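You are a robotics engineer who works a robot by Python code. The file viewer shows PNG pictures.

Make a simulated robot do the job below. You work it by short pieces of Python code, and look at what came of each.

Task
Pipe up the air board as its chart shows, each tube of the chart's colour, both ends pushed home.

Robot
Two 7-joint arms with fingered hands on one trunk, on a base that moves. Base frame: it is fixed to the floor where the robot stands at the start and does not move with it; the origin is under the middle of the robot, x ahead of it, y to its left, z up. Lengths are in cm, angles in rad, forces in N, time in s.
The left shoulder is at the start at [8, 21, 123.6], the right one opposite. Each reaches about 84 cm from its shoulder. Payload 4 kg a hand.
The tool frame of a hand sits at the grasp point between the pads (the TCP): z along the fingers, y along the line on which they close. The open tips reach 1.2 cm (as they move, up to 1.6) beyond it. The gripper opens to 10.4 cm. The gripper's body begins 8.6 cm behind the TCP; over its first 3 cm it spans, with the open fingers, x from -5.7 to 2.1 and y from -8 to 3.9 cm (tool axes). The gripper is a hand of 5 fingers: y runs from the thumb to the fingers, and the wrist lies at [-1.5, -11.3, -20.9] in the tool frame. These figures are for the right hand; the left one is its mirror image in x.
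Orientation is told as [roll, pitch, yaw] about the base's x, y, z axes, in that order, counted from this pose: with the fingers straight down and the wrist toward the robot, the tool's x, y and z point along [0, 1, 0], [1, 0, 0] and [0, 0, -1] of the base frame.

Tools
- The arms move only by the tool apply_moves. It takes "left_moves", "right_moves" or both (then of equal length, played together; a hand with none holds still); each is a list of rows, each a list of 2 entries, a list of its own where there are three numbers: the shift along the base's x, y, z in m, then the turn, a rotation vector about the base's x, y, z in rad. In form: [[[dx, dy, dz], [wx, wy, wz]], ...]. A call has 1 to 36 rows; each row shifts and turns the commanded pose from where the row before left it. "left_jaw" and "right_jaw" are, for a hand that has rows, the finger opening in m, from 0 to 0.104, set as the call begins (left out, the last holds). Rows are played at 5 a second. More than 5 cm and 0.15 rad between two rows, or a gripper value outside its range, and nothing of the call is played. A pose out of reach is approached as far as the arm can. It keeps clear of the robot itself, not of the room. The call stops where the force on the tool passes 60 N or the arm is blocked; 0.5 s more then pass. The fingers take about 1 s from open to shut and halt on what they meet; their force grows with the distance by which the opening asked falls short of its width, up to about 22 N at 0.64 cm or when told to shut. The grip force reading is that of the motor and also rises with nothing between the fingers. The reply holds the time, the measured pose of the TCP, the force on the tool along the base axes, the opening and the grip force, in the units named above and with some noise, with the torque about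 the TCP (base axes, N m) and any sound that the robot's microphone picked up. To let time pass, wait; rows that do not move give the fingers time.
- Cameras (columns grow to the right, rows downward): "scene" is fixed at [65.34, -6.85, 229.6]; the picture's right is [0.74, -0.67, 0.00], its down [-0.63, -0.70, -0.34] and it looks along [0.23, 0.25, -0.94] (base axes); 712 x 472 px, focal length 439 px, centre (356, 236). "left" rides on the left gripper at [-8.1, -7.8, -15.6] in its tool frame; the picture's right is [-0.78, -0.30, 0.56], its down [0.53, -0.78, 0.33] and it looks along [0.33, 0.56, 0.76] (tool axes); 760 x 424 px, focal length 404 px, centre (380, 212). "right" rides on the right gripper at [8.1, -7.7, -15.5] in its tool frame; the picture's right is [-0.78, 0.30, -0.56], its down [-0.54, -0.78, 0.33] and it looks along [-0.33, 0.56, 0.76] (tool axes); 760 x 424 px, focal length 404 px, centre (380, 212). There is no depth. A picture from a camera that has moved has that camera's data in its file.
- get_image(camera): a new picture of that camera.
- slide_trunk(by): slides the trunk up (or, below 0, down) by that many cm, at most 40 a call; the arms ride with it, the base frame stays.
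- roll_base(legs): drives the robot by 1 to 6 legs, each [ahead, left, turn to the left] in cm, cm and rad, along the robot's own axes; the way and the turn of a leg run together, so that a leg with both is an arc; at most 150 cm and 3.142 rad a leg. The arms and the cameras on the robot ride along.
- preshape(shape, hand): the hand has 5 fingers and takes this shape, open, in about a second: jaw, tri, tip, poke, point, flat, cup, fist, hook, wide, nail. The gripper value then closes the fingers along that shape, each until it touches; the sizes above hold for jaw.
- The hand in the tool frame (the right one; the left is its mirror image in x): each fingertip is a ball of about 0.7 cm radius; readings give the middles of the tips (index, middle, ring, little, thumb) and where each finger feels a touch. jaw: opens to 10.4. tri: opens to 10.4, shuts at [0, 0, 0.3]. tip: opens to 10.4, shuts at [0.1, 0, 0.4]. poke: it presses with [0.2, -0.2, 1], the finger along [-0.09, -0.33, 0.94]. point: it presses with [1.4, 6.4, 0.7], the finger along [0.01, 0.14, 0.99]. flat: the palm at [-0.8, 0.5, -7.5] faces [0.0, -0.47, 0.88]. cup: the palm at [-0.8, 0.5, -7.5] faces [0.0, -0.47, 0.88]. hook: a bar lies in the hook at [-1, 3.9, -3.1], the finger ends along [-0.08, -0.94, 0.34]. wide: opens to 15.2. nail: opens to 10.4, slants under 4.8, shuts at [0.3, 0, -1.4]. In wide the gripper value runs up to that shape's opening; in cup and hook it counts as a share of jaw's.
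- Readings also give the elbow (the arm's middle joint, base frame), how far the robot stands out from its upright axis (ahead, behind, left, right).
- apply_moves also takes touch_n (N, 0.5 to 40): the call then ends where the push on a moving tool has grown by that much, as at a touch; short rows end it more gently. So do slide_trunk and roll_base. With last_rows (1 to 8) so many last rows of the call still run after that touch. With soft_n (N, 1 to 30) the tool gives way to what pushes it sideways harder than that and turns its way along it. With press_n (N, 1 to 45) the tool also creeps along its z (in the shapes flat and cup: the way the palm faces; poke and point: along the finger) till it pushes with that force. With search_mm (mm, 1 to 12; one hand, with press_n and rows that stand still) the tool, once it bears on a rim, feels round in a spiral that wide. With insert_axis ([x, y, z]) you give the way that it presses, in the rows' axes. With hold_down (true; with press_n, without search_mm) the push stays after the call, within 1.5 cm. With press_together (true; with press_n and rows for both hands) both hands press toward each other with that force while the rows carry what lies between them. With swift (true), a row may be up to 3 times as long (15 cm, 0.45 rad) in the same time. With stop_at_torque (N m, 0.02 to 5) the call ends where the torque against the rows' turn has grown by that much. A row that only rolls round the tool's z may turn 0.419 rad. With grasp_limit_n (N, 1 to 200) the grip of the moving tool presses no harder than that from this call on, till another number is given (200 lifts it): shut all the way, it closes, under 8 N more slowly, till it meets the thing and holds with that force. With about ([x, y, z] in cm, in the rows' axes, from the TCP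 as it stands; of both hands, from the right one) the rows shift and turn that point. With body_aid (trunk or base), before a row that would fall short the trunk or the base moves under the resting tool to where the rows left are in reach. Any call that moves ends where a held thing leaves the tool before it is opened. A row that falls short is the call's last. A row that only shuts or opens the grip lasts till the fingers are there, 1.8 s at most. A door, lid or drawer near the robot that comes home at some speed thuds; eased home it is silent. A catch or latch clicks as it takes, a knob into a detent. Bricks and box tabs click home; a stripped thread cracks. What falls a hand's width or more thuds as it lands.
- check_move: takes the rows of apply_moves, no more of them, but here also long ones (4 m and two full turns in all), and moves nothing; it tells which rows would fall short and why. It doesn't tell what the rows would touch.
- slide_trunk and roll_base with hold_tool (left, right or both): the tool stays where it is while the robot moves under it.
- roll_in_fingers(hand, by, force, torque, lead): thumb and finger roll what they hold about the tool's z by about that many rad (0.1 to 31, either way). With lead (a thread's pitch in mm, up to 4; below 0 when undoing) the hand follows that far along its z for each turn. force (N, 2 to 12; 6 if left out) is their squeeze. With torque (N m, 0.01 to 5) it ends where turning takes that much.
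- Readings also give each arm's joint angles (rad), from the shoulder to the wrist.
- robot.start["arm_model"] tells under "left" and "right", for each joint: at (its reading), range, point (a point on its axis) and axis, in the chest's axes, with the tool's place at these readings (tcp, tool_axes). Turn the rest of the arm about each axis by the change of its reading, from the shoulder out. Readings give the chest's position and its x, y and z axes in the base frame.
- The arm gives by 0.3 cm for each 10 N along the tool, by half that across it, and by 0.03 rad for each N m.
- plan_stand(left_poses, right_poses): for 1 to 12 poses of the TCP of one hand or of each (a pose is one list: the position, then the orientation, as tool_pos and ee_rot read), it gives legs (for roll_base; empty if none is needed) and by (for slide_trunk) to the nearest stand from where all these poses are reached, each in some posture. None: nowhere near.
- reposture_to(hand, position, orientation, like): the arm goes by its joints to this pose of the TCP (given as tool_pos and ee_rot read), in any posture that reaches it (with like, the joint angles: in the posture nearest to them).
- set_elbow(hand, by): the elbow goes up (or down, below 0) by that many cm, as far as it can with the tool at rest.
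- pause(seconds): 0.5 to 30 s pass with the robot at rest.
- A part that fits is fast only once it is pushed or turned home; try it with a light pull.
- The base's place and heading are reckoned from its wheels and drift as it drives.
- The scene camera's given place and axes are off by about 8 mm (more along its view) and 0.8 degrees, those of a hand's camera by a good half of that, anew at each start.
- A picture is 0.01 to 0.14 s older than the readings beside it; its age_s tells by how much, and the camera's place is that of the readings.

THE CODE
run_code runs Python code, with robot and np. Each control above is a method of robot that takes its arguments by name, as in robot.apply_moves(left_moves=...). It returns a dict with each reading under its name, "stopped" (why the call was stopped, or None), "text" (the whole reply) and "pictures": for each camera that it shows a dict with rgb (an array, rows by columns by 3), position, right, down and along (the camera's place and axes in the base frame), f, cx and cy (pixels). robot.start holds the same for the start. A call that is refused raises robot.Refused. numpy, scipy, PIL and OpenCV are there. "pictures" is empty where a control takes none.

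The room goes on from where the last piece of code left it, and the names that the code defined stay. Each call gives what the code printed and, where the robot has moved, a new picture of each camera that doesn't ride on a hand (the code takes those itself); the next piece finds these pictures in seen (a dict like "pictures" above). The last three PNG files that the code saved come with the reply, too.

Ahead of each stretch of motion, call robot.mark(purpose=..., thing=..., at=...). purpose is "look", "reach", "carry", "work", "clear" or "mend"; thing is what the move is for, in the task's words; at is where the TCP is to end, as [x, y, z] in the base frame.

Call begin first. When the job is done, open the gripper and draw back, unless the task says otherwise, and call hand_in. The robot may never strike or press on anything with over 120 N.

Request:
begin()

```text
The code runs in /workdir/runs/start0.
clock: 0.0
left_tool_pos: [54.86, 26.88, 110.74]
left_ee_rot: [0.0, 0.002, 0.0]
left_force: [-0.2, 0.1, 0.3]
left_wrist_torque: [0.02, -0.04, 0.0]
left_opening: 10.36
left_gripper_force: 0.0
left_shape: jaw
left_fingertips: [[-0.56, 5.83, 0.22], [1.03, 5.94, 0.34], [2.8, 6.02, 0.0], [4.32, 5.68, -1.91], [-0.07, -5.91, 0.2]]
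left_joint angles: [0.227, 0.955, -0.033, 1.682, 0.161, -1.993, -0.084]
left_elbow: [30.76, 26.59, 104.71]
right_tool_pos: [44.56, -11.26, 103.0]
right_ee_rot: [-0.001, 0.003, 0.0]
right_force: [-0.7, -0.3, -0.2]
right_wrist_torque: [0.0, -0.03, -0.01]
right_opening: 10.37
right_gripper_force: 0.0
right_shape: jaw
right_fingertips: [[0.58, 5.72, 0.31], [-1.14, 5.79, 0.3], [-2.81, 5.82, 0.01], [-4.27, 5.63, -1.92], [-0.03, -5.85, 0.24]]
right_joint angles: [-0.284, 0.534, -0.038, 2.108, -0.192, -2.014, 0.183]
right_elbow: [20.95, -17.09, 96.54]
trunk travel left (down, up): [-61.1, 22.9]
robot x, y, heading: [-0.07, 0.23, 0.001]
stands out: [62.6, 27.0, 33.1, 29.0]
chest position: [0.35, 0.08, 123.52]
chest axes: [[1.0, 0.0, -0.0027], [0.0, 1.0, -0.0005], [0.0027, 0.0005, 1.0]]
at 0 s; pictures: scene
```

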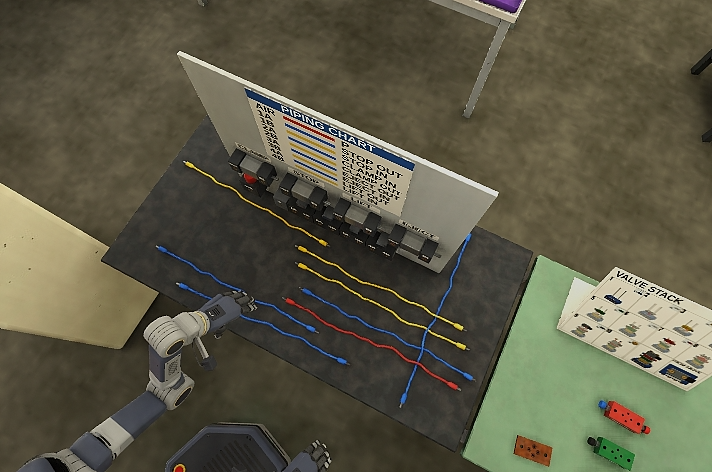

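```python
from PIL import Image
import cv2, json
print(robot.start.keys())
print({k:v for k,v in robot.start.items() if k not in ('pictures','text')})
def grab(cam):
    r=robot.get_image(cam)
    return r['pictures'][cam]
def save(p,name,crop=None,s=1):
    im=Image.fromarray(p['rgb'] if isinstance(p,dict) else p)
    if crop: im=im.crop(crop)
    if s!=1: im=im.resize((int(im.width*s),int(im.height*s)),Image.LANCZOS)
    im.save(name)
S=grab('scene');L=grab('left');R=grab('right')
print({k:v for k,v in S.items() if k!='rgb'})
save(S,'s.png',(150,40,530,440),3)
save(L,'l.png',s=1.5);save(R,'r.png',s=1.5)
```

```text
dict_keys(['stopped', 'text', 'clock', 'left_tool_pos', 'left_ee_rot', 'left_force', 'left_wrist_torque', 'left_opening', 'left_gripper_force', 'left_shape', 'left_fingertips', 'left_joint angles', 'left_elbow', 'right_tool_pos', 'right_ee_rot', 'right_force', 'right_wrist_torque', 'right_opening', 'right_gripper_force', 'right_shape', 'right_fingertips', 'right_joint angles', 'right_elbow', 'trunk travel left (down, up)', 'robot x, y, heading', 'stands out', 'chest position', 'chest axes', 'pictures', 'arm_model'])
{'stopped': None, 'clock': 0.0, 'left_tool_pos': [54.86, 26.88, 110.74], 'left_ee_rot': [0.0, 0.002, 0.0], 'left_force': [-0.2, 0.1, 0.3], 'left_wrist_torque': [0.02, -0.04, 0.0], 'left_opening': 10.36, 'left_gripper_force': 0.0, 'left_shape': 'jaw', 'left_fingertips': [[-0.56, 5.83, 0.22], [1.03, 5.94, 0.34], [2.8, 6.02, 0.0], [4.32, 5.68, -1.91], [-0.07, -5.91, 0.2]], 'left_joint angles': [0.227, 0.955, -0.033, 1.682, 0.161, -1.993, -0.084], 'left_elbow': [30.76, 26.59, 104.71], 'right_tool_pos': [44.56, -11.26, 103.0], 'right_ee_rot': [-0.001, 0.003, 0.0], 'right_force': [-0.7, -0.3, -0.2], 'right_wrist_torque': [0.0, -0.03, -0.01], 'right_opening':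 10.37, 'right_gripper_force': 0.0, 'right_shape': 'jaw', 'right_fingertips': [[0.58, 5.72, 0.31], [-1.14, 5.79, 0.3], [-2.81, 5.82, 0.01], [-4.27, 5.63, -1.92], [-0.03, -5.85, 0.24]], 'right_joint angles': [-0.284, 0.534, -0.038, 2.108, -0.192, -2.014, 0.183], 'right_elbow': [20.95, -17.09, 96.54], 'trunk travel left (down, up)': [-61.1, 22.9], 'robot x, y, heading': [-0.07, 0.23, 0.001], 'stands out': [62.6, 27.0, 33.1, 29.0], 'chest position': [0.35, 0.08, 123.52], 'chest axes': [[1.0, 0.0, -0.0027], [0.0, 1.0, -0.0005], [0.0027, 0.0005, 1.0]], 'arm_model': {'left': {'at': [0.22724, 0.95417, -0.03264, 1.6832, 0.16057, -1.99317, -0.08465], 'range': [[-1.8675, 1.8675], [-1.15192, 2.16421], [-2.56563, 2.56563], [0.03491, 2.56563], [-2.86234, 2.86234], [-2.00713, 2.00713], [-3.00197, 3.00197]], 'point': [[7.65, 20.94, 7.04], [7.67, 20.94, 0.04], [14.84, 22.6, -5.14], [30.43, 26.27, -18.87], [33.28, 26.62, -9.5], [42.98, 28.18, 8.38], [47.21, 28.19, 2.81]], 'axis': [[-0.0027, -0.0005, 1.0], [0.2253, -0.9743, 0.0001], [-0.7964, -0.1841, 0.5761], [0.2069, -0.978, -0.0265], [-0.4754, -0.0768, -0.8764], [0.0675, -0.9964, 0.0507], [-0.6052, -0.0005, 0.7961]], 'slides': [False, False, False, False, False, False, False], 'tcp': [54.41, 26.69, -12.5], 'tool_axes': [[-0.0002, 1.0, 0.0004], [1.0, 0.0002, 0.0042], [0.0042, 0.0004, -1.0]]}, 'right': {'at': [-0.28501, 0.53425, -0.03752, 2.10818, -0.19286, -2.01411, 0.18378], 'range': [[-1.8675, 1.8675], [-1.15192, 2.16421], [-2.56563, 2.56563], [0.03491, 2.56563], [-2.86234, 2.86234], [-2.00713, 2.00713], [-3.00197, 3.00197]], 'point': [[7.65, -21.06, 7.02], [7.67, -21.06, 0.02], [12.09, -19.77, -7.71], [20.77, -17.31, -26.78], [23.39, -16.26, -17.39], [32.52, -12.89, 0.54], [36.76, -12.89, -5.03]], 'axis': [[0.0027, 0.0005, -1.0], [0.2812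, -0.9597, 0.0003], [0.4909, 0.1436, -0.8593], [0.3119, -0.9499, 0.0195], [0.4475, 0.165, 0.8789], [0.1456, -0.9832, 0.1104], [0.6051, 0.0002, -0.7961]], 'slides': [False, False, False, False, False, False, False], 'tcp': [43.96, -11.39, -20.33], 'tool_axes': [[-0.0001, 1.0, 0.0001], [1.0, 0.0001, 0.0042], [0.0042, 0.0001, -1.0]]}}}
Traceback (most recent call last):
  File "code1", line 14, in <module>
    S=grab('scene');L=grab('left');R=grab('right')
  File "code1", line 7, in grab
    r=robot.get_image(cam)
TypeError: Robot.__getattr__.<locals>.call() takes 0 positional arguments but 1 was given
at 0 s; pictures: none, as the robot has not moved
```

```python
def grab(cam):
    r=robot.get_image(camera=cam)
    return r['pictures'][cam]
S=grab('scene');L=grab('left');R=grab('right')
for p in (S,L,R): print({k:v for k,v in p.items() if k!='rgb'})
save(S,'s.png',(150,40,530,440),3)
save(L,'l.png',s=1.5);save(R,'r.png',s=1.5)
```

```text
{'position': array([ 65.34,  -6.85, 229.6 ]), 'right': array([ 0.7425, -0.6698,  0.    ]), 'down': array([-0.6303, -0.6986, -0.3386]), 'along': array([ 0.2268,  0.2514, -0.9409]), 'f': 438.9, 'cx': 356.0, 'cy': 236.0, 'age_s': 0.069}
{'position': array([ 47.2 ,  18.88, 126.5 ]), 'right': array([-0.2968, -0.7772, -0.5549]), 'down': array([-0.7774,  0.5341, -0.3322]), 'along': array([ 0.5546,  0.3329, -0.7626]), 'f': 403.6, 'cx': 380.0, 'cy': 212.0, 'age_s': 0.048}
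{'position': array([ 36.94,  -3.12, 118.57]), 'right': array([ 0.2961, -0.7754,  0.5578]), 'down': array([-0.7778, -0.5346, -0.3303]), 'along': array([ 0.5543, -0.3361, -0.7615]), 'f': 403.6, 'cx': 380.0, 'cy': 212.0, 'age_s': 0.034}
at 0 s; pictures: s.png, l.png, r.png
```

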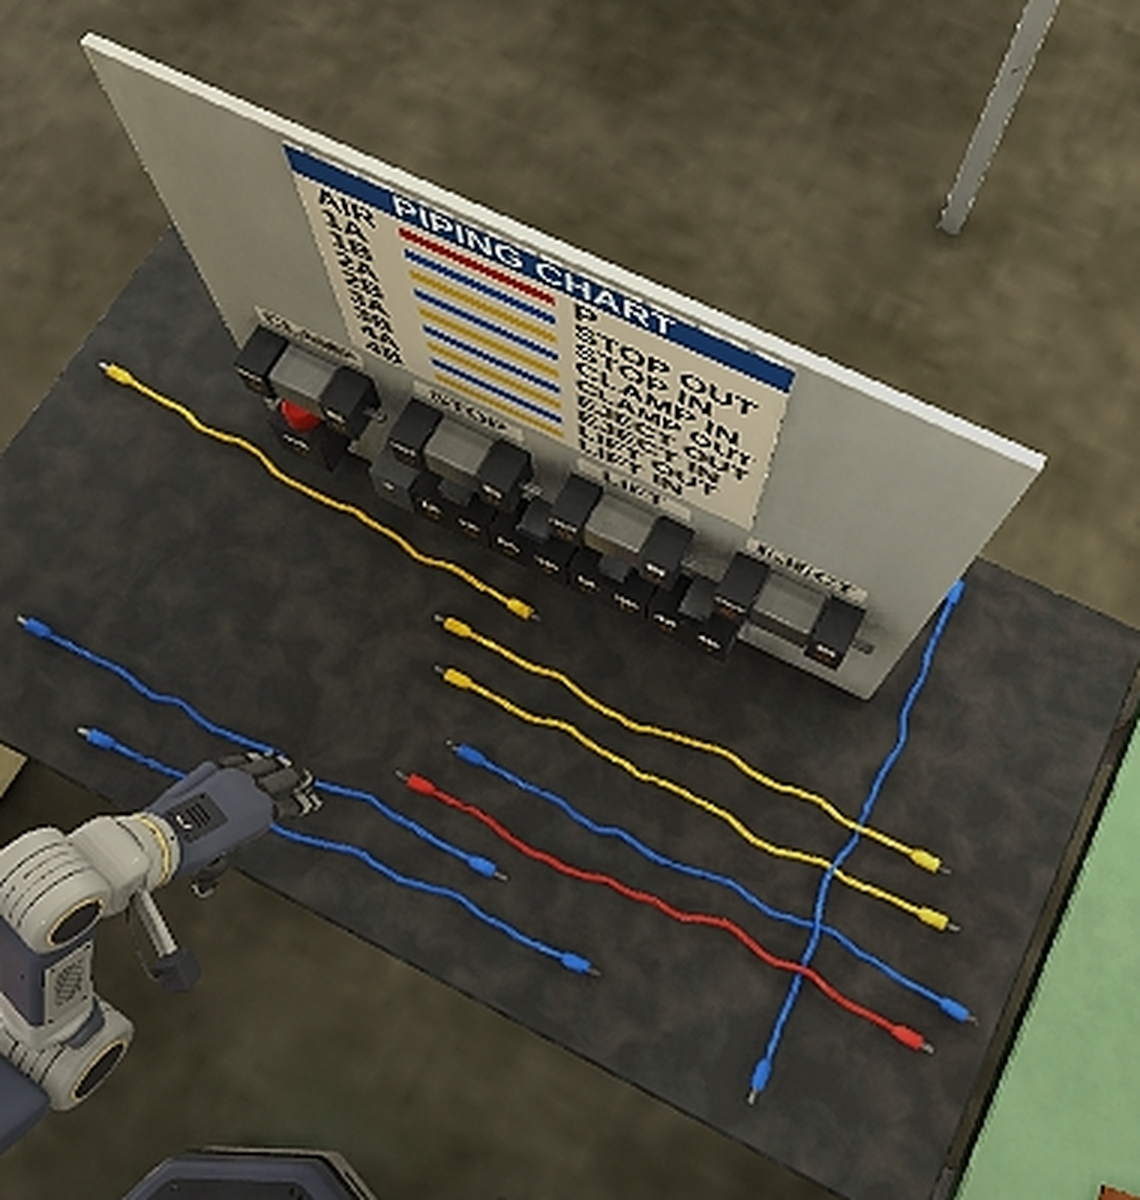

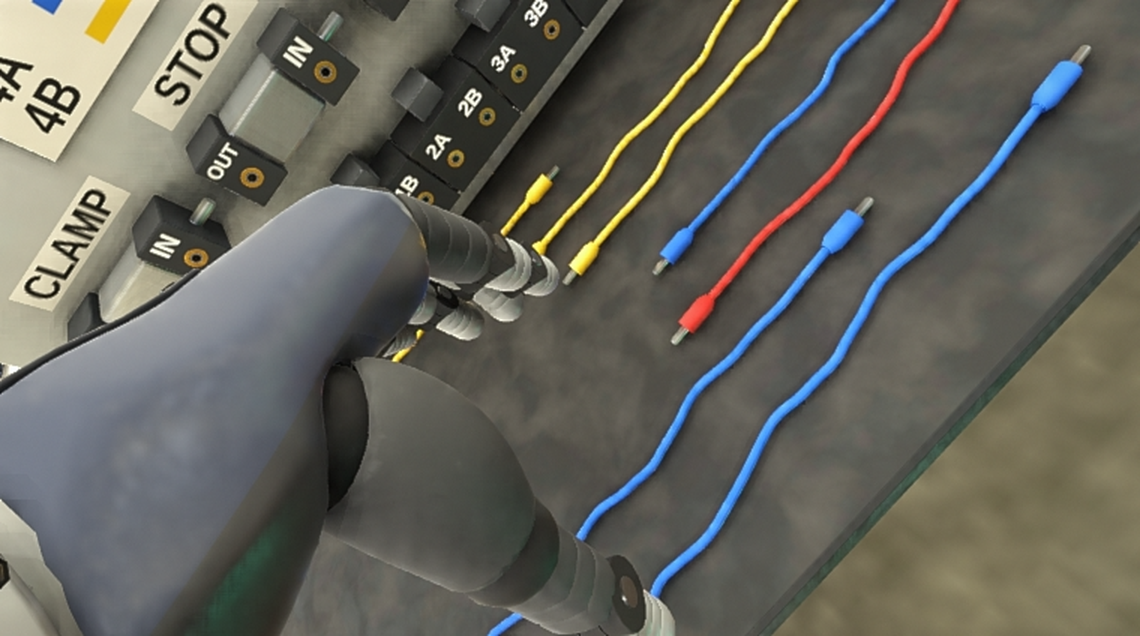

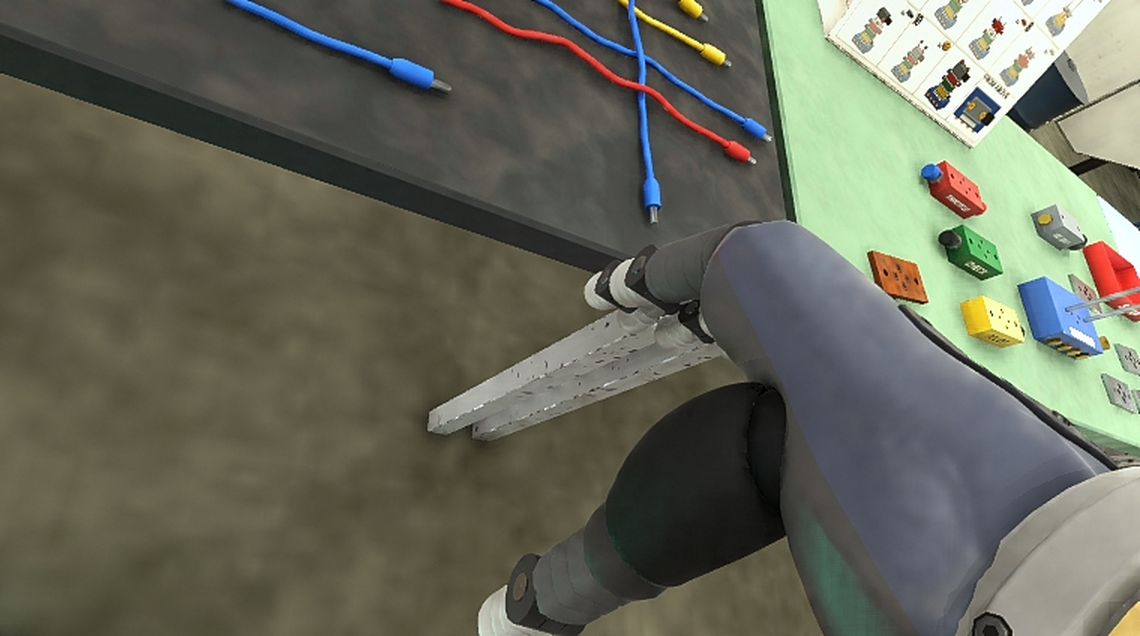

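```python
def avg(cam,n=8):
    ps=[grab(cam) for i in range(n)]
    p=dict(ps[-1]); p['rgb']=np.clip(np.mean([q['rgb'].astype(float) for q in ps],0)+.5,0,255).astype(np.uint8)
    return p
S=avg('scene',12);L0=avg('left');R0=avg('right');S0=S
save(S,'s.png',(220,80,450,280),6)
save(S,'s2.png',s=2.2)
save(L0,'l.png',(0,0,430,260),3.5)
```

```text
at 0 s; pictures: s.png, s2.png, l.png
```

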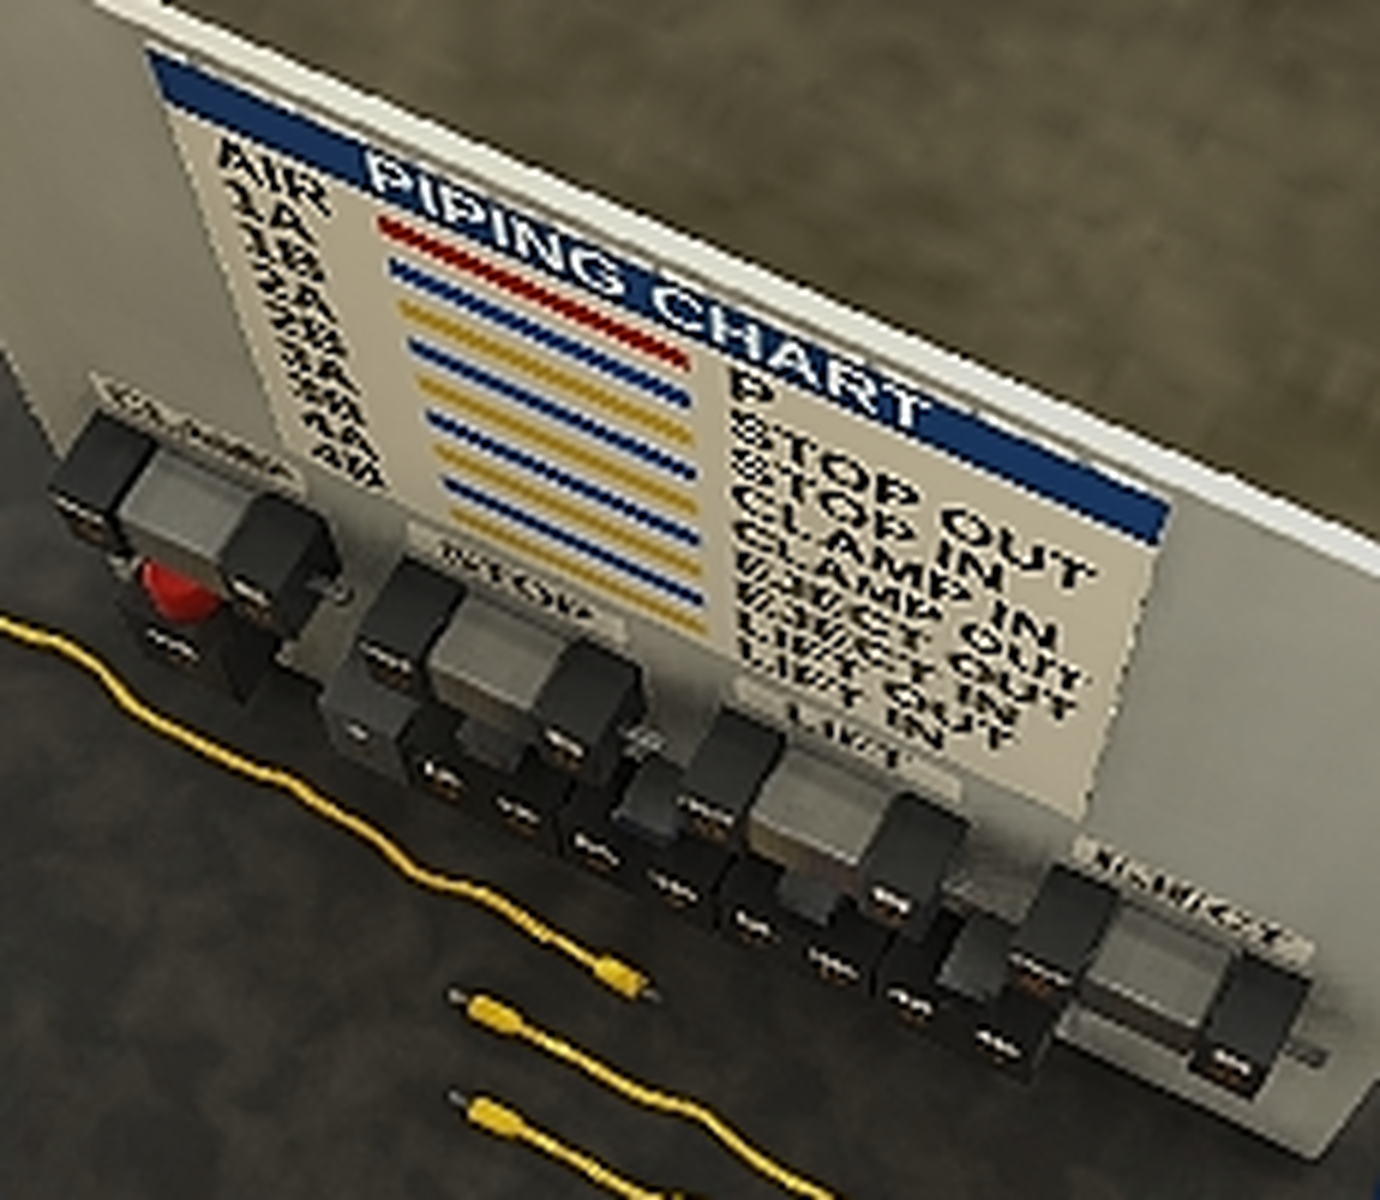

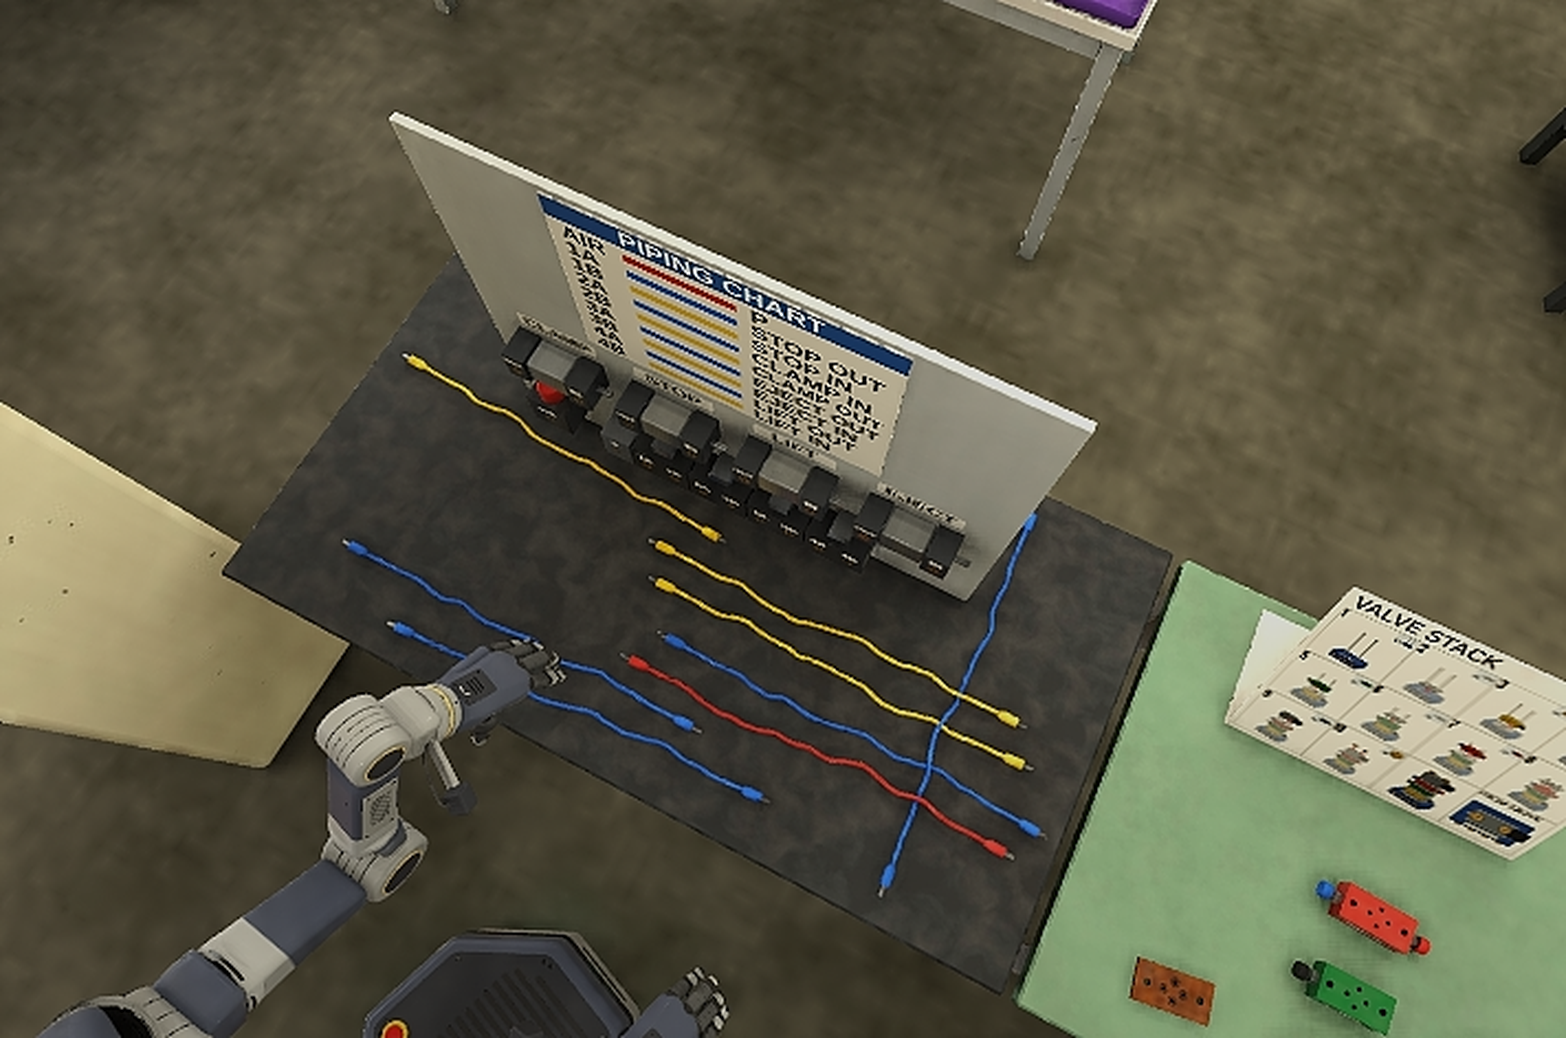

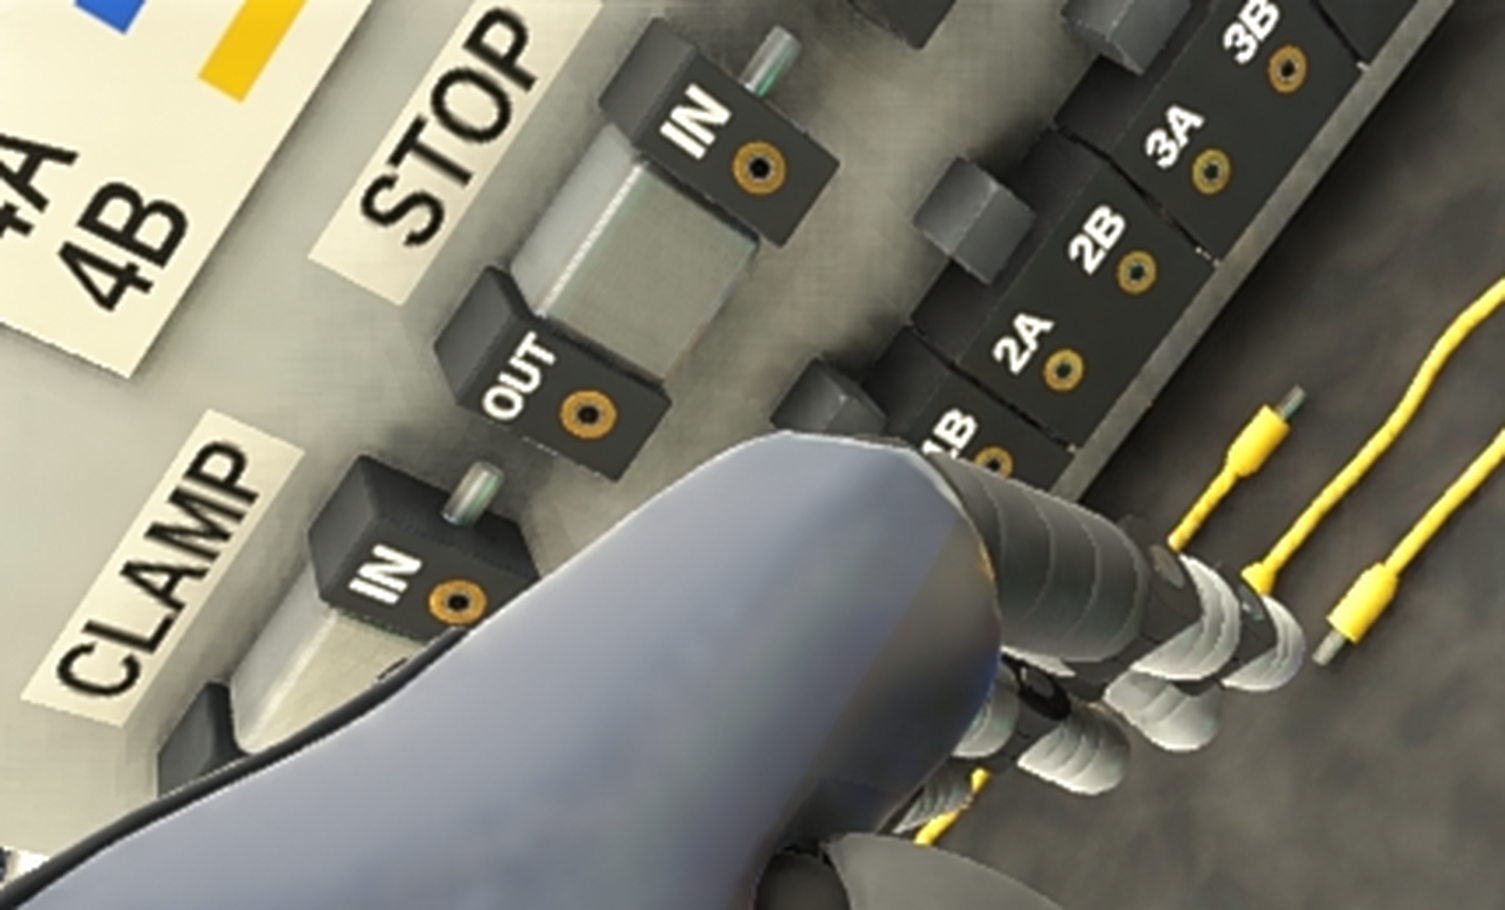

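```python
def ray(p,u,v):
    d=p['along']+p['right']*(u-p['cx'])/p['f']+p['down']*(v-p['cy'])/p['f']
    return np.array(p['position'],float),d/np.linalg.norm(d)
def tri(*obs):
    A=np.zeros((3,3));b=np.zeros(3);rs=[]
    for p,u,v in obs:
        o,d=ray(p,u,v);M=np.eye(3)-np.outer(d,d);A+=M;b+=M@o;rs.append((o,d))
    x=np.linalg.solve(A,b)
    return x,[float(np.linalg.norm(np.cross(x-o,d))) for o,d in rs]
def onz(p,u,v,z):
    o,d=ray(p,u,v);return o+d*(z-o[2])/d[2]
def proj(p,X):
    d=np.array(X,float)-p['position'];z=d@p['along']
    return np.array([p['cx']+p['f']*(d@p['right'])/z,p['cy']+p['f']*(d@p['down'])/z])
np.set_printoptions(precision=2,suppress=True,linewidth=160)
def s3(x,y): return (S0,150+x/3,40+y/3)
def l15(x,y): return (L0,x/1.5,y/1.5)
def r15(x,y): return (R0,x/1.5,y/1.5)
for n,o in dict(
 red_l=[s3(420,785),l15(697,313)],
 blue_l=[s3(468,756),l15(677,245)],
 y2_l=[s3(456,679),l15(584,257)],
 y0_r=[s3(519,607),l15(538,189)],
 b1_r=[s3(484,866),l15(843,231)],
 b0_r=[s3(575,962),l15(1057,85),r15(412,72)],
 red_r=[s3(909,1038),r15(738,151)],
 bx=[s3(760,1079),r15(652,192)],
 blue_r=[s3(953,1010),r15(755,128)],
 y2_r=[s3(933,917),r15(714,54)],
).items(): print(n,*tri(*o))
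def s6(x,y): return (S0,220+x/6,80+y/6)
def l35(x,y): return (L0,x/3.5,y/3.5)
for n,o in dict(
 stop_in=[s6(562,758),l35(759,167)],
 stop_out=[s6(385,672),l35(588,414)],
 clamp_in=[s6(250,607),l35(457,602)],
 p2A=[s6(594,866),l35(1063,370)],
 p2B=[s6(674,903),l35(1136,272)],
 p3A=[s6(754,939),l35(1211,171)],
 p3B=[s6(832,978),l35(1287,69)],
 chart_bl=[s6(300,470),l35(128,377)],
).items(): print(n,*tri(*o))
```

```text
red_l [68.15 26.85 90.17] [1.0945929323906984, 1.094592932390686]
blue_l [73.95 25.82 90.12] [1.1217935857685053, 1.1217935857685026]
y2_l [78.76 33.33 89.34] [1.2994017536947016, 1.2994017536947011]
y0_r [89.51 35.18 88.69] [1.3647232304236794, 1.3647232304236976]
b1_r [67.48 16.06 90.52] [0.802109673672406, 0.8021096736724002]
b0_r [68.57  1.64 88.3 ] [1.6999527061039663, 0.40827718425531123, 1.5110138010605496]
red_r [ 88.43 -26.18  87.61] [1.239189761678942, 1.2391897616789456]
bx [ 74.52 -18.5   88.13] [0.9296577057033419, 0.9296577057033333]
blue_r [ 93.7  -27.47  87.69] [1.3962212927275128, 1.3962212927275164]
y2_r [ 99.1  -19.96  87.52] [1.6219827280244847, 1.6219827280244965]
stop_in [ 91.68  39.58 108.67] [1.372281363214792, 1.3722813632147883]
stop_out [ 88.43  49.2  108.46] [1.540776538457816, 1.5407765384578258]
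clamp_in [ 85.83  56.89 108.25] [1.5351189705423838, 1.5351189705423802]
p2A [91.51 38.66 95.73] [1.330202303823492, 1.3302023038234814]
p2B [93.22 34.21 95.73] [1.2322972327845172, 1.232297232784507]
p3A [94.96 29.79 95.73] [1.1978411232878312, 1.1978411232878448]
p3B [96.49 25.36 95.83] [1.1414645753199681, 1.1414645753199661]
chart_bl [ 90.23  56.51 117.93] [0.8685627843961948, 0.8685627843961713]
at 0 s; pictures: none, as the robot has not moved
```

```python
def s22(x,y): return (S0,x/2.2,y/2.2)
for n,o in dict(nl=s22(222,573),nr=s22(1005,990),fr=s22(1172,553),fl_edge=s22(455,258),fedge=s22(1048,497),board_br=s22(966,599),board_l=s22(503,340)).items(): print(n,onz(*o,88))
def rect(p,O,ex,ey,w,h,res):
    us,vs=np.meshgrid(np.arange(int(w*res))/res,np.arange(int(h*res))/res)
    X=np.array(O)[None,None]+us[...,None]*np.array(ex)+vs[...,None]*np.array(ey)
    d=X-p['position'];z=d@p['along']
    u=p['cx']+p['f']*(d@p['right'])/z-.5;v=p['cy']+p['f']*(d@p['down'])/z-.5
    return cv2.remap(p['rgb'],u.astype(np.float32),v.astype(np.float32),cv2.INTER_CUBIC)
im=rect(S0,[150,110,88],[0,-1,0],[-1,0,0],180,170,7)
for x in range(-20,151,10):
    cv2.line(im,(0,(150-x)*7),(im.shape[1],(150-x)*7),(120,120,120),1);cv2.putText(im,str(x),(0,(150-x)*7),0,.5,(255,255,255))
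for y in range(-70,111,10):
    cv2.line(im,((110-y)*7,0),((110-y)*7,im.shape[0]),(120,120,120),1);cv2.putText(im,str(y),((110-y)*7,12),0,.5,(255,255,255))
save(im,'top.png')
a=np.radians(20.5);ex=np.array([np.sin(a),-np.cos(a),0]);n_=np.array([np.cos(a),np.sin(a),0])
im=rect(S0,np.array([90.23,56.51,155])-ex*25,ex,[0,0,-1],90,70,15)
save(im,'front.png')
```

```text
nl [29.95 81.93 88.  ]
nr [ 76.87 -37.97  88.  ]
fr [140.2 -13.2  88. ]
fl_edge [ 89.5  104.53  88.  ]
fedge [132.86   5.86  88.  ]
board_br [111.42   2.92  88.  ]
board_l [86.03 85.94 88.  ]
at 0 s; pictures: top.png, front.png
```

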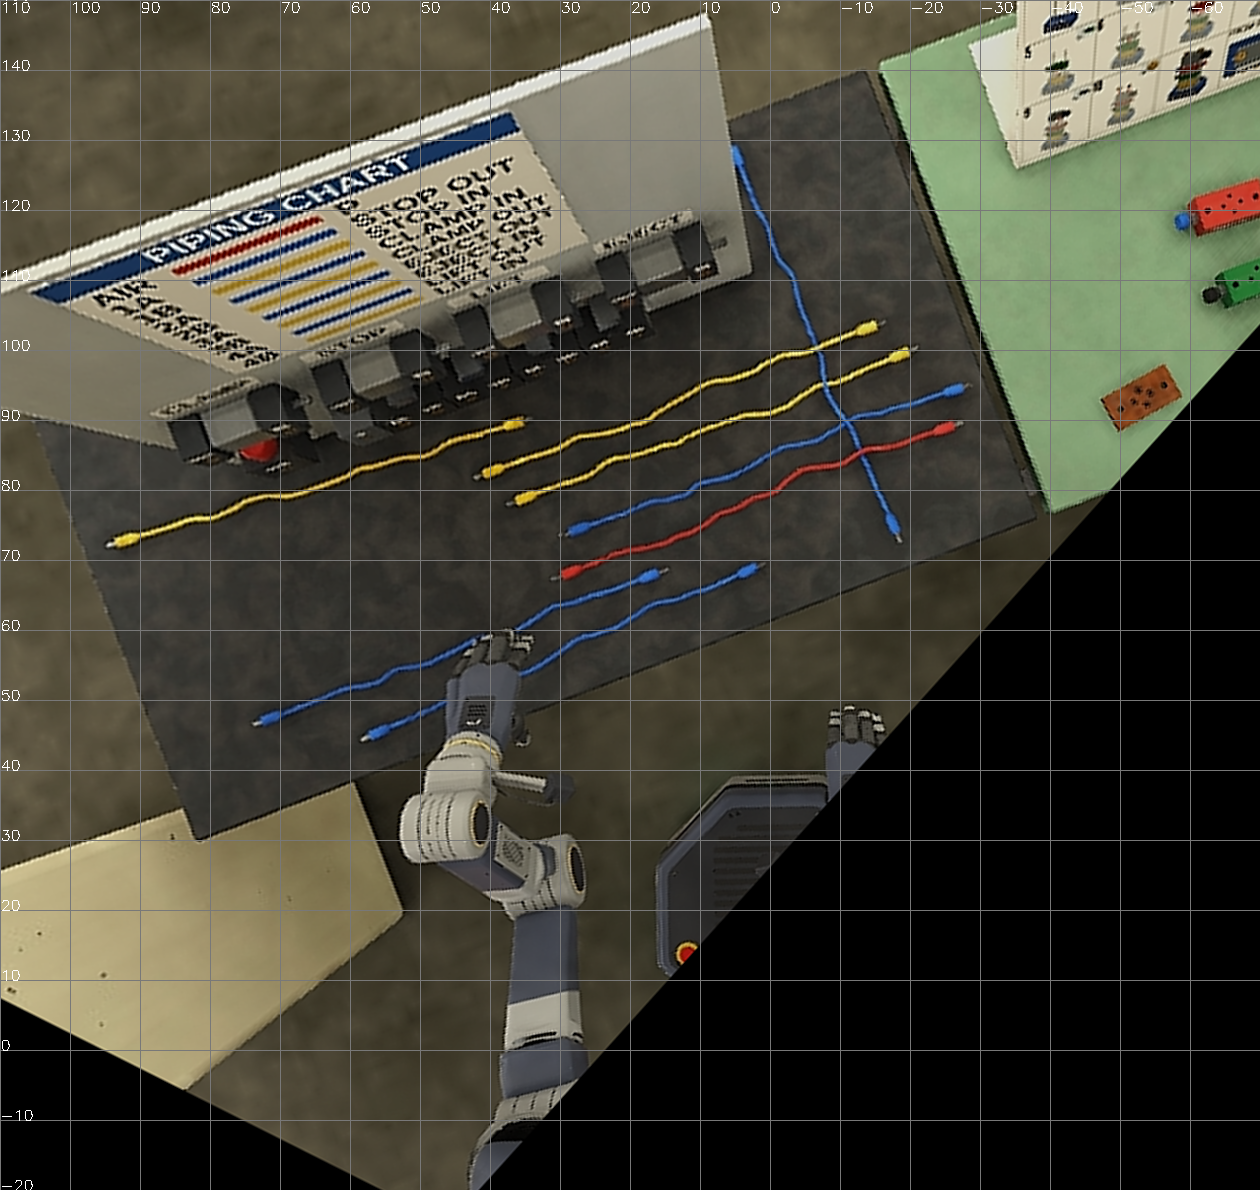

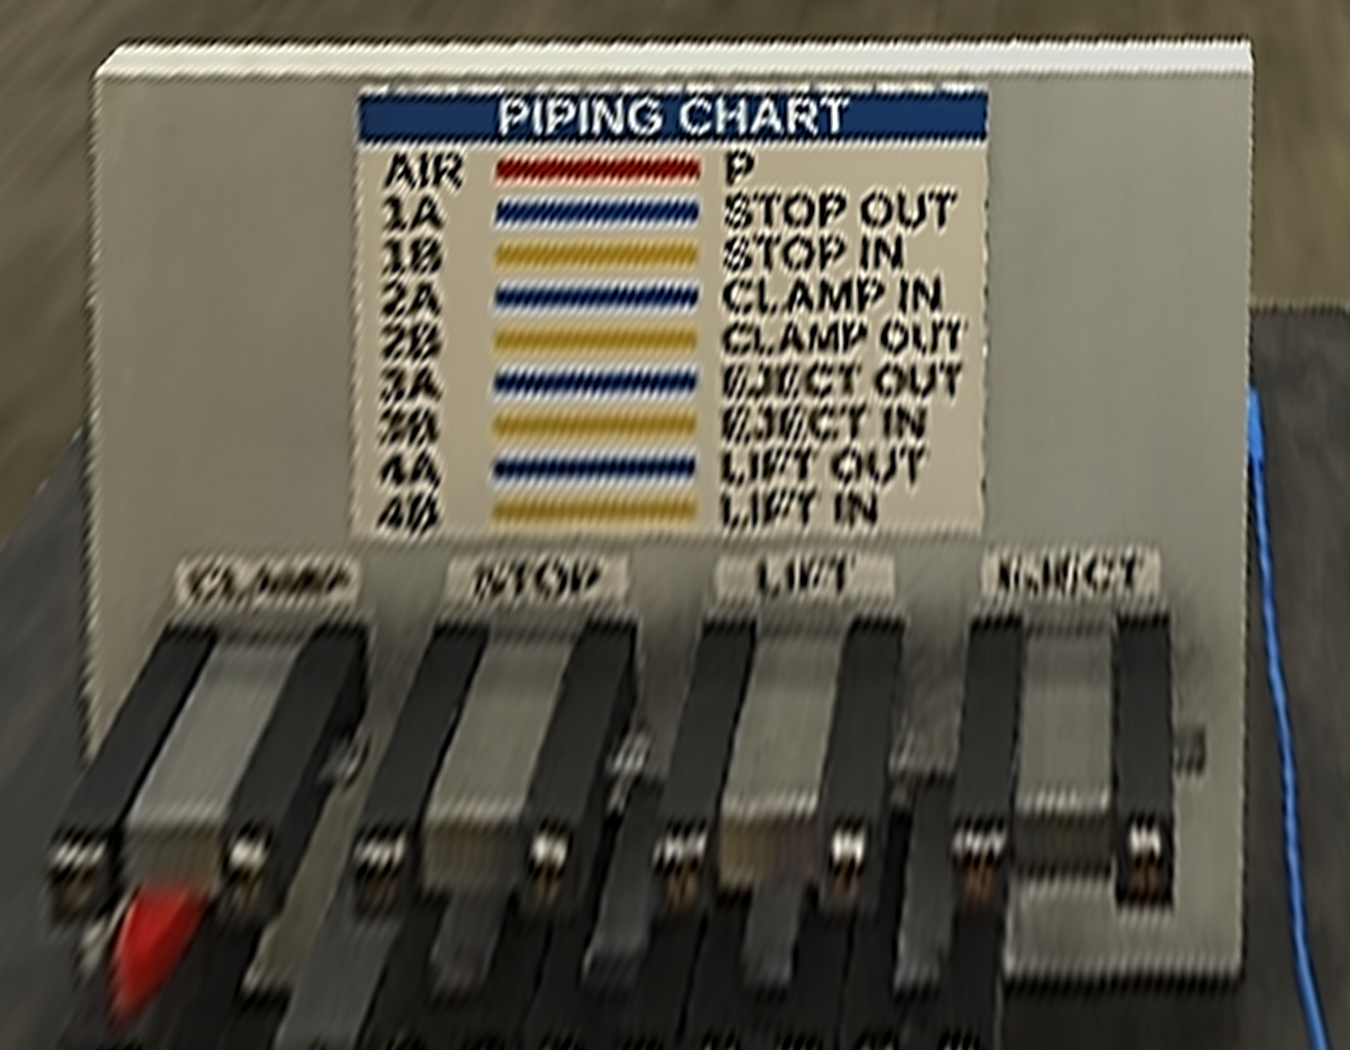

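```python
from scipy.spatial.transform import Rotation as Rot
from scipy.optimize import least_squares
AM=robot.start['arm_model']
R00=np.array([[0,1,0],[1,0,0],[0,0,-1.]]).T
def rpy2R(e): return Rot.from_euler('xyz',e).as_matrix()@R00
def R2rpy(R): return Rot.from_matrix(R@R00.T).as_euler('xyz')
def fk(h,q):
    m=AM[h];Rm=np.eye(3);t=np.zeros(3);pts=[]
    for i in range(7):
        p=np.array(m['point'][i]);a=np.array(m['axis'][i]);a=a/np.linalg.norm(a)
        pts.append(Rm@p+t)
        Ri=Rot.from_rotvec(a*(q[i]-m['at'][i])).as_matrix()
        t=Rm@(p-Ri@p)+t;Rm=Rm@Ri
    return Rm@np.array(m['tcp'])+t,Rm@np.array(m['tool_axes']).T,np.array(pts)
def ik(h,P,Rt,q0,w=0.02):
    rg=np.array(AM[h]['range']);q0=np.clip(q0,rg[:,0]+.021,rg[:,1]-.021)
    def f(q):
        p,Rr,_=fk(h,q)
        return np.r_[p-P,20*Rot.from_matrix(Rr@Rt.T).as_rotvec(),w*(q-q0)]
    r=least_squares(f,q0,bounds=(rg[:,0]+.02,rg[:,1]-.02),max_nfev=60)
    return r.x,np.linalg.norm(r.fun[:6])
UP=np.array([0,0,1.])
def handR(h,p,al,roll=0):
    # plug points along p; it leaves the pinch on the little-finger side, hand leaning back by al
    p=np.array(p,float);p/=np.linalg.norm(p);s=1 if h=='right' else -1
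    up=UP-p*(p@UP);up/=np.linalg.norm(up)
    z=np.sin(al)*p-np.cos(al)*up;y=s*np.cross(up,p);x=np.cross(y,z)
    return Rot.from_rotvec(p*roll*s).as_matrix()@np.array([x,y,z]).T
print(handR('right',[0,-1,0],0),handR('left',[0,1,0],0))
al=np.radians(45)
tests=[('right',(74,-55,89),(0,-1,0)),('right',(91,-50,89),(0,-1,0)),('right',(78,-58,89),(0,-1,0)),('right',(65,-21,89),(0,-1,0)),('right',(70,-8,89),(0,-1,0)),('right',(96,2,89),(0,-1,0)),
('left',(74,2,89),(0,1,0)),('left',(91,7,89),(0,1,0)),('left',(62,36,89),(0,1,0)),('left',(70,50,89),(0,1,0)),('left',(101,60,89),(0,1,0)),
('right',(98,17,95.5),(1,0,0)),('right',(98,-20,95.5),(1,0,0)),('right',(98,-32,108.5),(1,0,0)),('right',(98,4,108.5),(1,0,0)),('left',(98,28,95.5),(1,0,0)),('left',(98,-15,95.5),(1,0,0)),('left',(98,32,108.5),(1,0,0))]
for ub,dz in ((30,0),(32,8)):
  print(ub,dz)
  for h,P,p in tests:
    Pc=np.array(P)-[ub+.35,0,123.5+dz]
    q,e=ik(h,Pc,handR(h,p,al),np.array(AM[h]['at']))
    print(h,P,'err %.2f'%e,q,'elbow',fk(h,q)[2][3]+[ub,0,123.5+dz])
for z in (0,40,60): print(z,onz(*s22(350,645),z),onz(*s22(268,768),z),onz(*s22(0,405),z))
```

```text
[[ 0.  1.  0.]
 [ 1.  0.  0.]
 [ 0.  0. -1.]] [[ 0.  1.  0.]
 [ 1.  0.  0.]
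 [ 0.  0. -1.]]
30 0
right (74, -55, 89) err 0.00 [ 0.43  0.2   0.3   1.69 -0.08 -0.91 -1.02] elbow [ 41.82 -22.25  93.77]
right (91, -50, 89) err 0.00 [ 0.37  0.59 -0.04  1.15 -0.43 -0.87 -0.48] elbow [ 51.77 -26.62  97.56]
right (78, -58, 89) err 0.00 [ 0.55  0.36  0.17  1.49 -0.09 -0.88 -1.  ] elbow [ 45.29 -25.28  94.74]
right (65, -21, 89) err 0.00 [-0.43 -0.19 -0.26  2.04 -1.   -1.61  0.22] elbow [ 31.09 -24.63  94.4 ]
right (70, -8, 89) err 0.00 [-0.54  0.28 -0.45  1.61 -0.89 -1.9   0.4 ] elbow [ 43.84 -18.39  94.22]
right (96, 2, 89) err 1.57 [-0.66  1.23 -0.19  0.05 -0.83 -1.24  0.71] elbow [ 59.8   -4.43 111.8 ]
left (74, 2, 89) err 0.00 [-0.54  0.54 -0.59  1.32 -0.7  -1.94  0.55] elbow [50.35 14.7  97.  ]
left (91, 7, 89) err 0.00 [-0.33  0.86 -0.64  0.82 -0.5  -1.55  0.52] elbow [ 58.7   15.07 102.87]
left (62, 36, 89) err 0.00 [ 0.16 -0.52 -0.03  2.24 -0.65 -0.95 -0.24] elbow [21.17 18.42 98.53]
left (70, 50, 89) err 0.00 [ 0.44 -0.01  0.19  1.9  -0.12 -0.93 -0.89] elbow [35.94 19.67 93.55]
left (101, 60, 89) err 0.52 [ 0.47  1.23 -0.41  0.05 -0.27 -0.4  -0.22] elbow [ 61.95  34.17 111.73]
right (98, 17, 95.5) err 0.00 [-0.45  0.99 -0.19  0.72  0.45 -0.76 -1.37] elbow [ 59.47 -10.86 105.51]
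right (98, -20, 95.5) err 0.00 [ 0.51  0.82 -0.56  1.11  1.13 -1.16 -1.91] elbow [ 55.37 -32.21 101.93]
right (98, -32, 108.5) err 0.00 [ 0.51  1.11 -0.13  0.96  1.01 -1.58 -2.  ] elbow [ 60.25 -33.9  108.38]
right (98, 4, 108.5) err 0.00 [-0.23  1.01 -0.1   1.15  0.51 -1.27 -1.44] elbow [ 61.52 -15.57 106.05]
left (98, 28, 95.5) err 0.00 [ 0.55  0.87 -0.36  0.97  1.12 -1.3  -2.11] elbow [ 55.87  32.82 102.76]
left (98, -15, 95.5) err 0.00 [-0.33  0.97 -0.4   0.79  0.57 -0.77 -1.31] elbow [ 60.36  13.94 105.1 ]
left (98, 32, 108.5) err 0.00 [ 0.53  1.11 -0.18  0.96  1.05 -1.56 -1.99] elbow [ 59.92  34.53 108.56]
32 8
right (74, -55, 89) err 0.00 [ 0.37  0.09  0.39  1.54 -0.02 -0.65 -1.04] elbow [ 40.72 -20.6  101.48]
right (91, -50, 89) err 0.00 [ 0.41  0.49 -0.07  1.04 -0.52 -0.67 -0.34] elbow [ 51.01 -26.1  104.14]
right (78, -58, 89) err 0.00 [ 0.56  0.25  0.21  1.35 -0.05 -0.63 -1.04] elbow [ 44.64 -23.61 101.98]
right (65, -21, 89) err 0.00 [-0.47 -0.31 -0.24  1.85 -1.04 -1.46  0.49] elbow [ 30.14 -26.4  103.51]
right (70, -8, 89) err 0.00 [-0.51  0.18 -0.54  1.46 -0.87 -1.78  0.64] elbow [ 43.41 -20.2  101.7 ]
right (96, 2, 89) err 2.54 [-0.68  1.1  -0.06  0.05 -0.99 -1.14  0.84] elbow [ 59.93  -4.94 116.24]
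left (74, 2, 89) err 0.00 [-0.49  0.48 -0.76  1.17 -0.6  -1.84  0.79] elbow [ 51.42  16.28 104.26]
left (91, 7, 89) err 0.00 [-0.38  0.78 -0.66  0.68 -0.53 -1.43  0.69] elbow [ 58.74  14.77 109.13]
left (62, 36, 89) err 0.00 [ 0.23 -0.63 -0.05  2.01 -0.83 -0.66 -0.  ] elbow [ 20.98  16.66 108.38]
left (70, 50, 89) err 0.00 [ 0.36 -0.14  0.29  1.73 -0.11 -0.63 -0.85] elbow [ 34.37  18.3  102.06]
left (101, 60, 89) err 1.73 [ 0.5   1.09 -0.46  0.05 -0.48 -0.26  0.04] elbow [ 61.94  33.96 116.09]
right (98, 17, 95.5) err 0.00 [-0.45  0.88 -0.26  0.66  0.51 -0.58 -1.41] elbow [ 59.55 -11.96 110.88]
right (98, -20, 95.5) err 0.00 [ 0.51  0.67 -0.53  1.06  1.12 -1.07 -2.08] elbow [ 54.19 -30.36 106.9 ]
right (98, -32, 108.5) err 0.00 [ 0.6   0.92 -0.27  1.04  1.09 -1.47 -2.07] elbow [ 58.14 -34.26 111.81]
right (98, 4, 108.5) err 0.00 [-0.21  0.81 -0.15  1.22  0.53 -1.13 -1.47] elbow [ 59.68 -17.06 109.44]
left (98, 28, 95.5) err 0.00 [ 0.59  0.74 -0.41  0.92  1.17 -1.2  -2.27] elbow [ 54.95  31.99 108.12]
left (98, -15, 95.5) err 0.00 [-0.34  0.85 -0.44  0.74  0.6  -0.6  -1.36] elbow [ 60.06  14.6  110.37]
left (98, 32, 108.5) err 0.00 [ 0.51  0.91 -0.08  1.04  0.97 -1.54 -2.12] elbow [ 59.23  31.95 111.54]
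0 [ 21.42 100.58   0.  ] [-8.75 88.9   0.  ] [-11.35 216.75   0.  ]
40 [29.07 81.86 40.  ] [ 4.16 72.22 40.  ] [  2.01 177.8   40.  ]
60 [32.9  72.51 60.  ] [10.61 63.88 60.  ] [  8.69 158.32  60.  ]
at 0 s; pictures: none, as the robot has not moved
```

```python
robot.mark(purpose='reach',thing='red tube',at=[68,28,90])
r=robot.preshape(shape='tip',hand='left')
r=robot.preshape(shape='tip',hand='right')
print(r['text'])
L=grab('left');R=grab('right')
save(np.vstack([L['rgb'],R['rgb']]),'h.png',s=1.3)
```

```text
clock: 1.8
left_tool_pos: [55.0, 26.73, 110.91]
left_ee_rot: [-0.002, 0.002, 0.0]
left_force: [0.9, 1.2, -0.3]
left_wrist_torque: [0.0, -0.02, 0.0]
left_opening: 10.41
left_gripper_force: 0.0
left_shape: tip
left_fingertips: [[0.0, 5.78, 0.2], [1.0, -0.35, -4.71], [2.56, -0.73, -5.41], [3.55, -0.72, -6.24], [-0.02, -5.97, 0.2]]
left_joint angles: [0.229, 0.955, -0.031, 1.682, 0.161, -1.995, -0.086]
left_elbow: [30.76, 26.59, 104.71]
right_tool_pos: [44.55, -11.24, 102.98]
right_ee_rot: [-0.003, 0.003, 0.0]
right_force: [-0.9, -0.3, -0.2]
right_wrist_torque: [0.03, 0.05, 0.01]
right_opening: 10.32
right_gripper_force: 0.0
right_shape: tip
right_fingertips: [[0.09, 5.78, 0.3], [-0.95, -0.39, -4.24], [-2.52, -0.78, -5.02], [-3.55, -1.0, -5.57], [-0.03, -5.85, 0.24]]
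right_joint angles: [-0.286, 0.534, -0.038, 2.107, -0.194, -2.014, 0.185]
right_elbow: [20.95, -17.09, 96.54]
trunk travel left (down, up): [-61.1, 22.9]
robot x, y, heading: [-0.07, 0.23, 0.001]
stands out: [61.7, 27.0, 33.1, 29.0]
chest position: [0.34, 0.08, 123.52]
chest axes: [[1.0, 0.0, -0.0026], [0.0, 1.0, -0.0005], [0.0026, 0.0005, 1.0]]
at 2 s; pictures: scene, h.png
```

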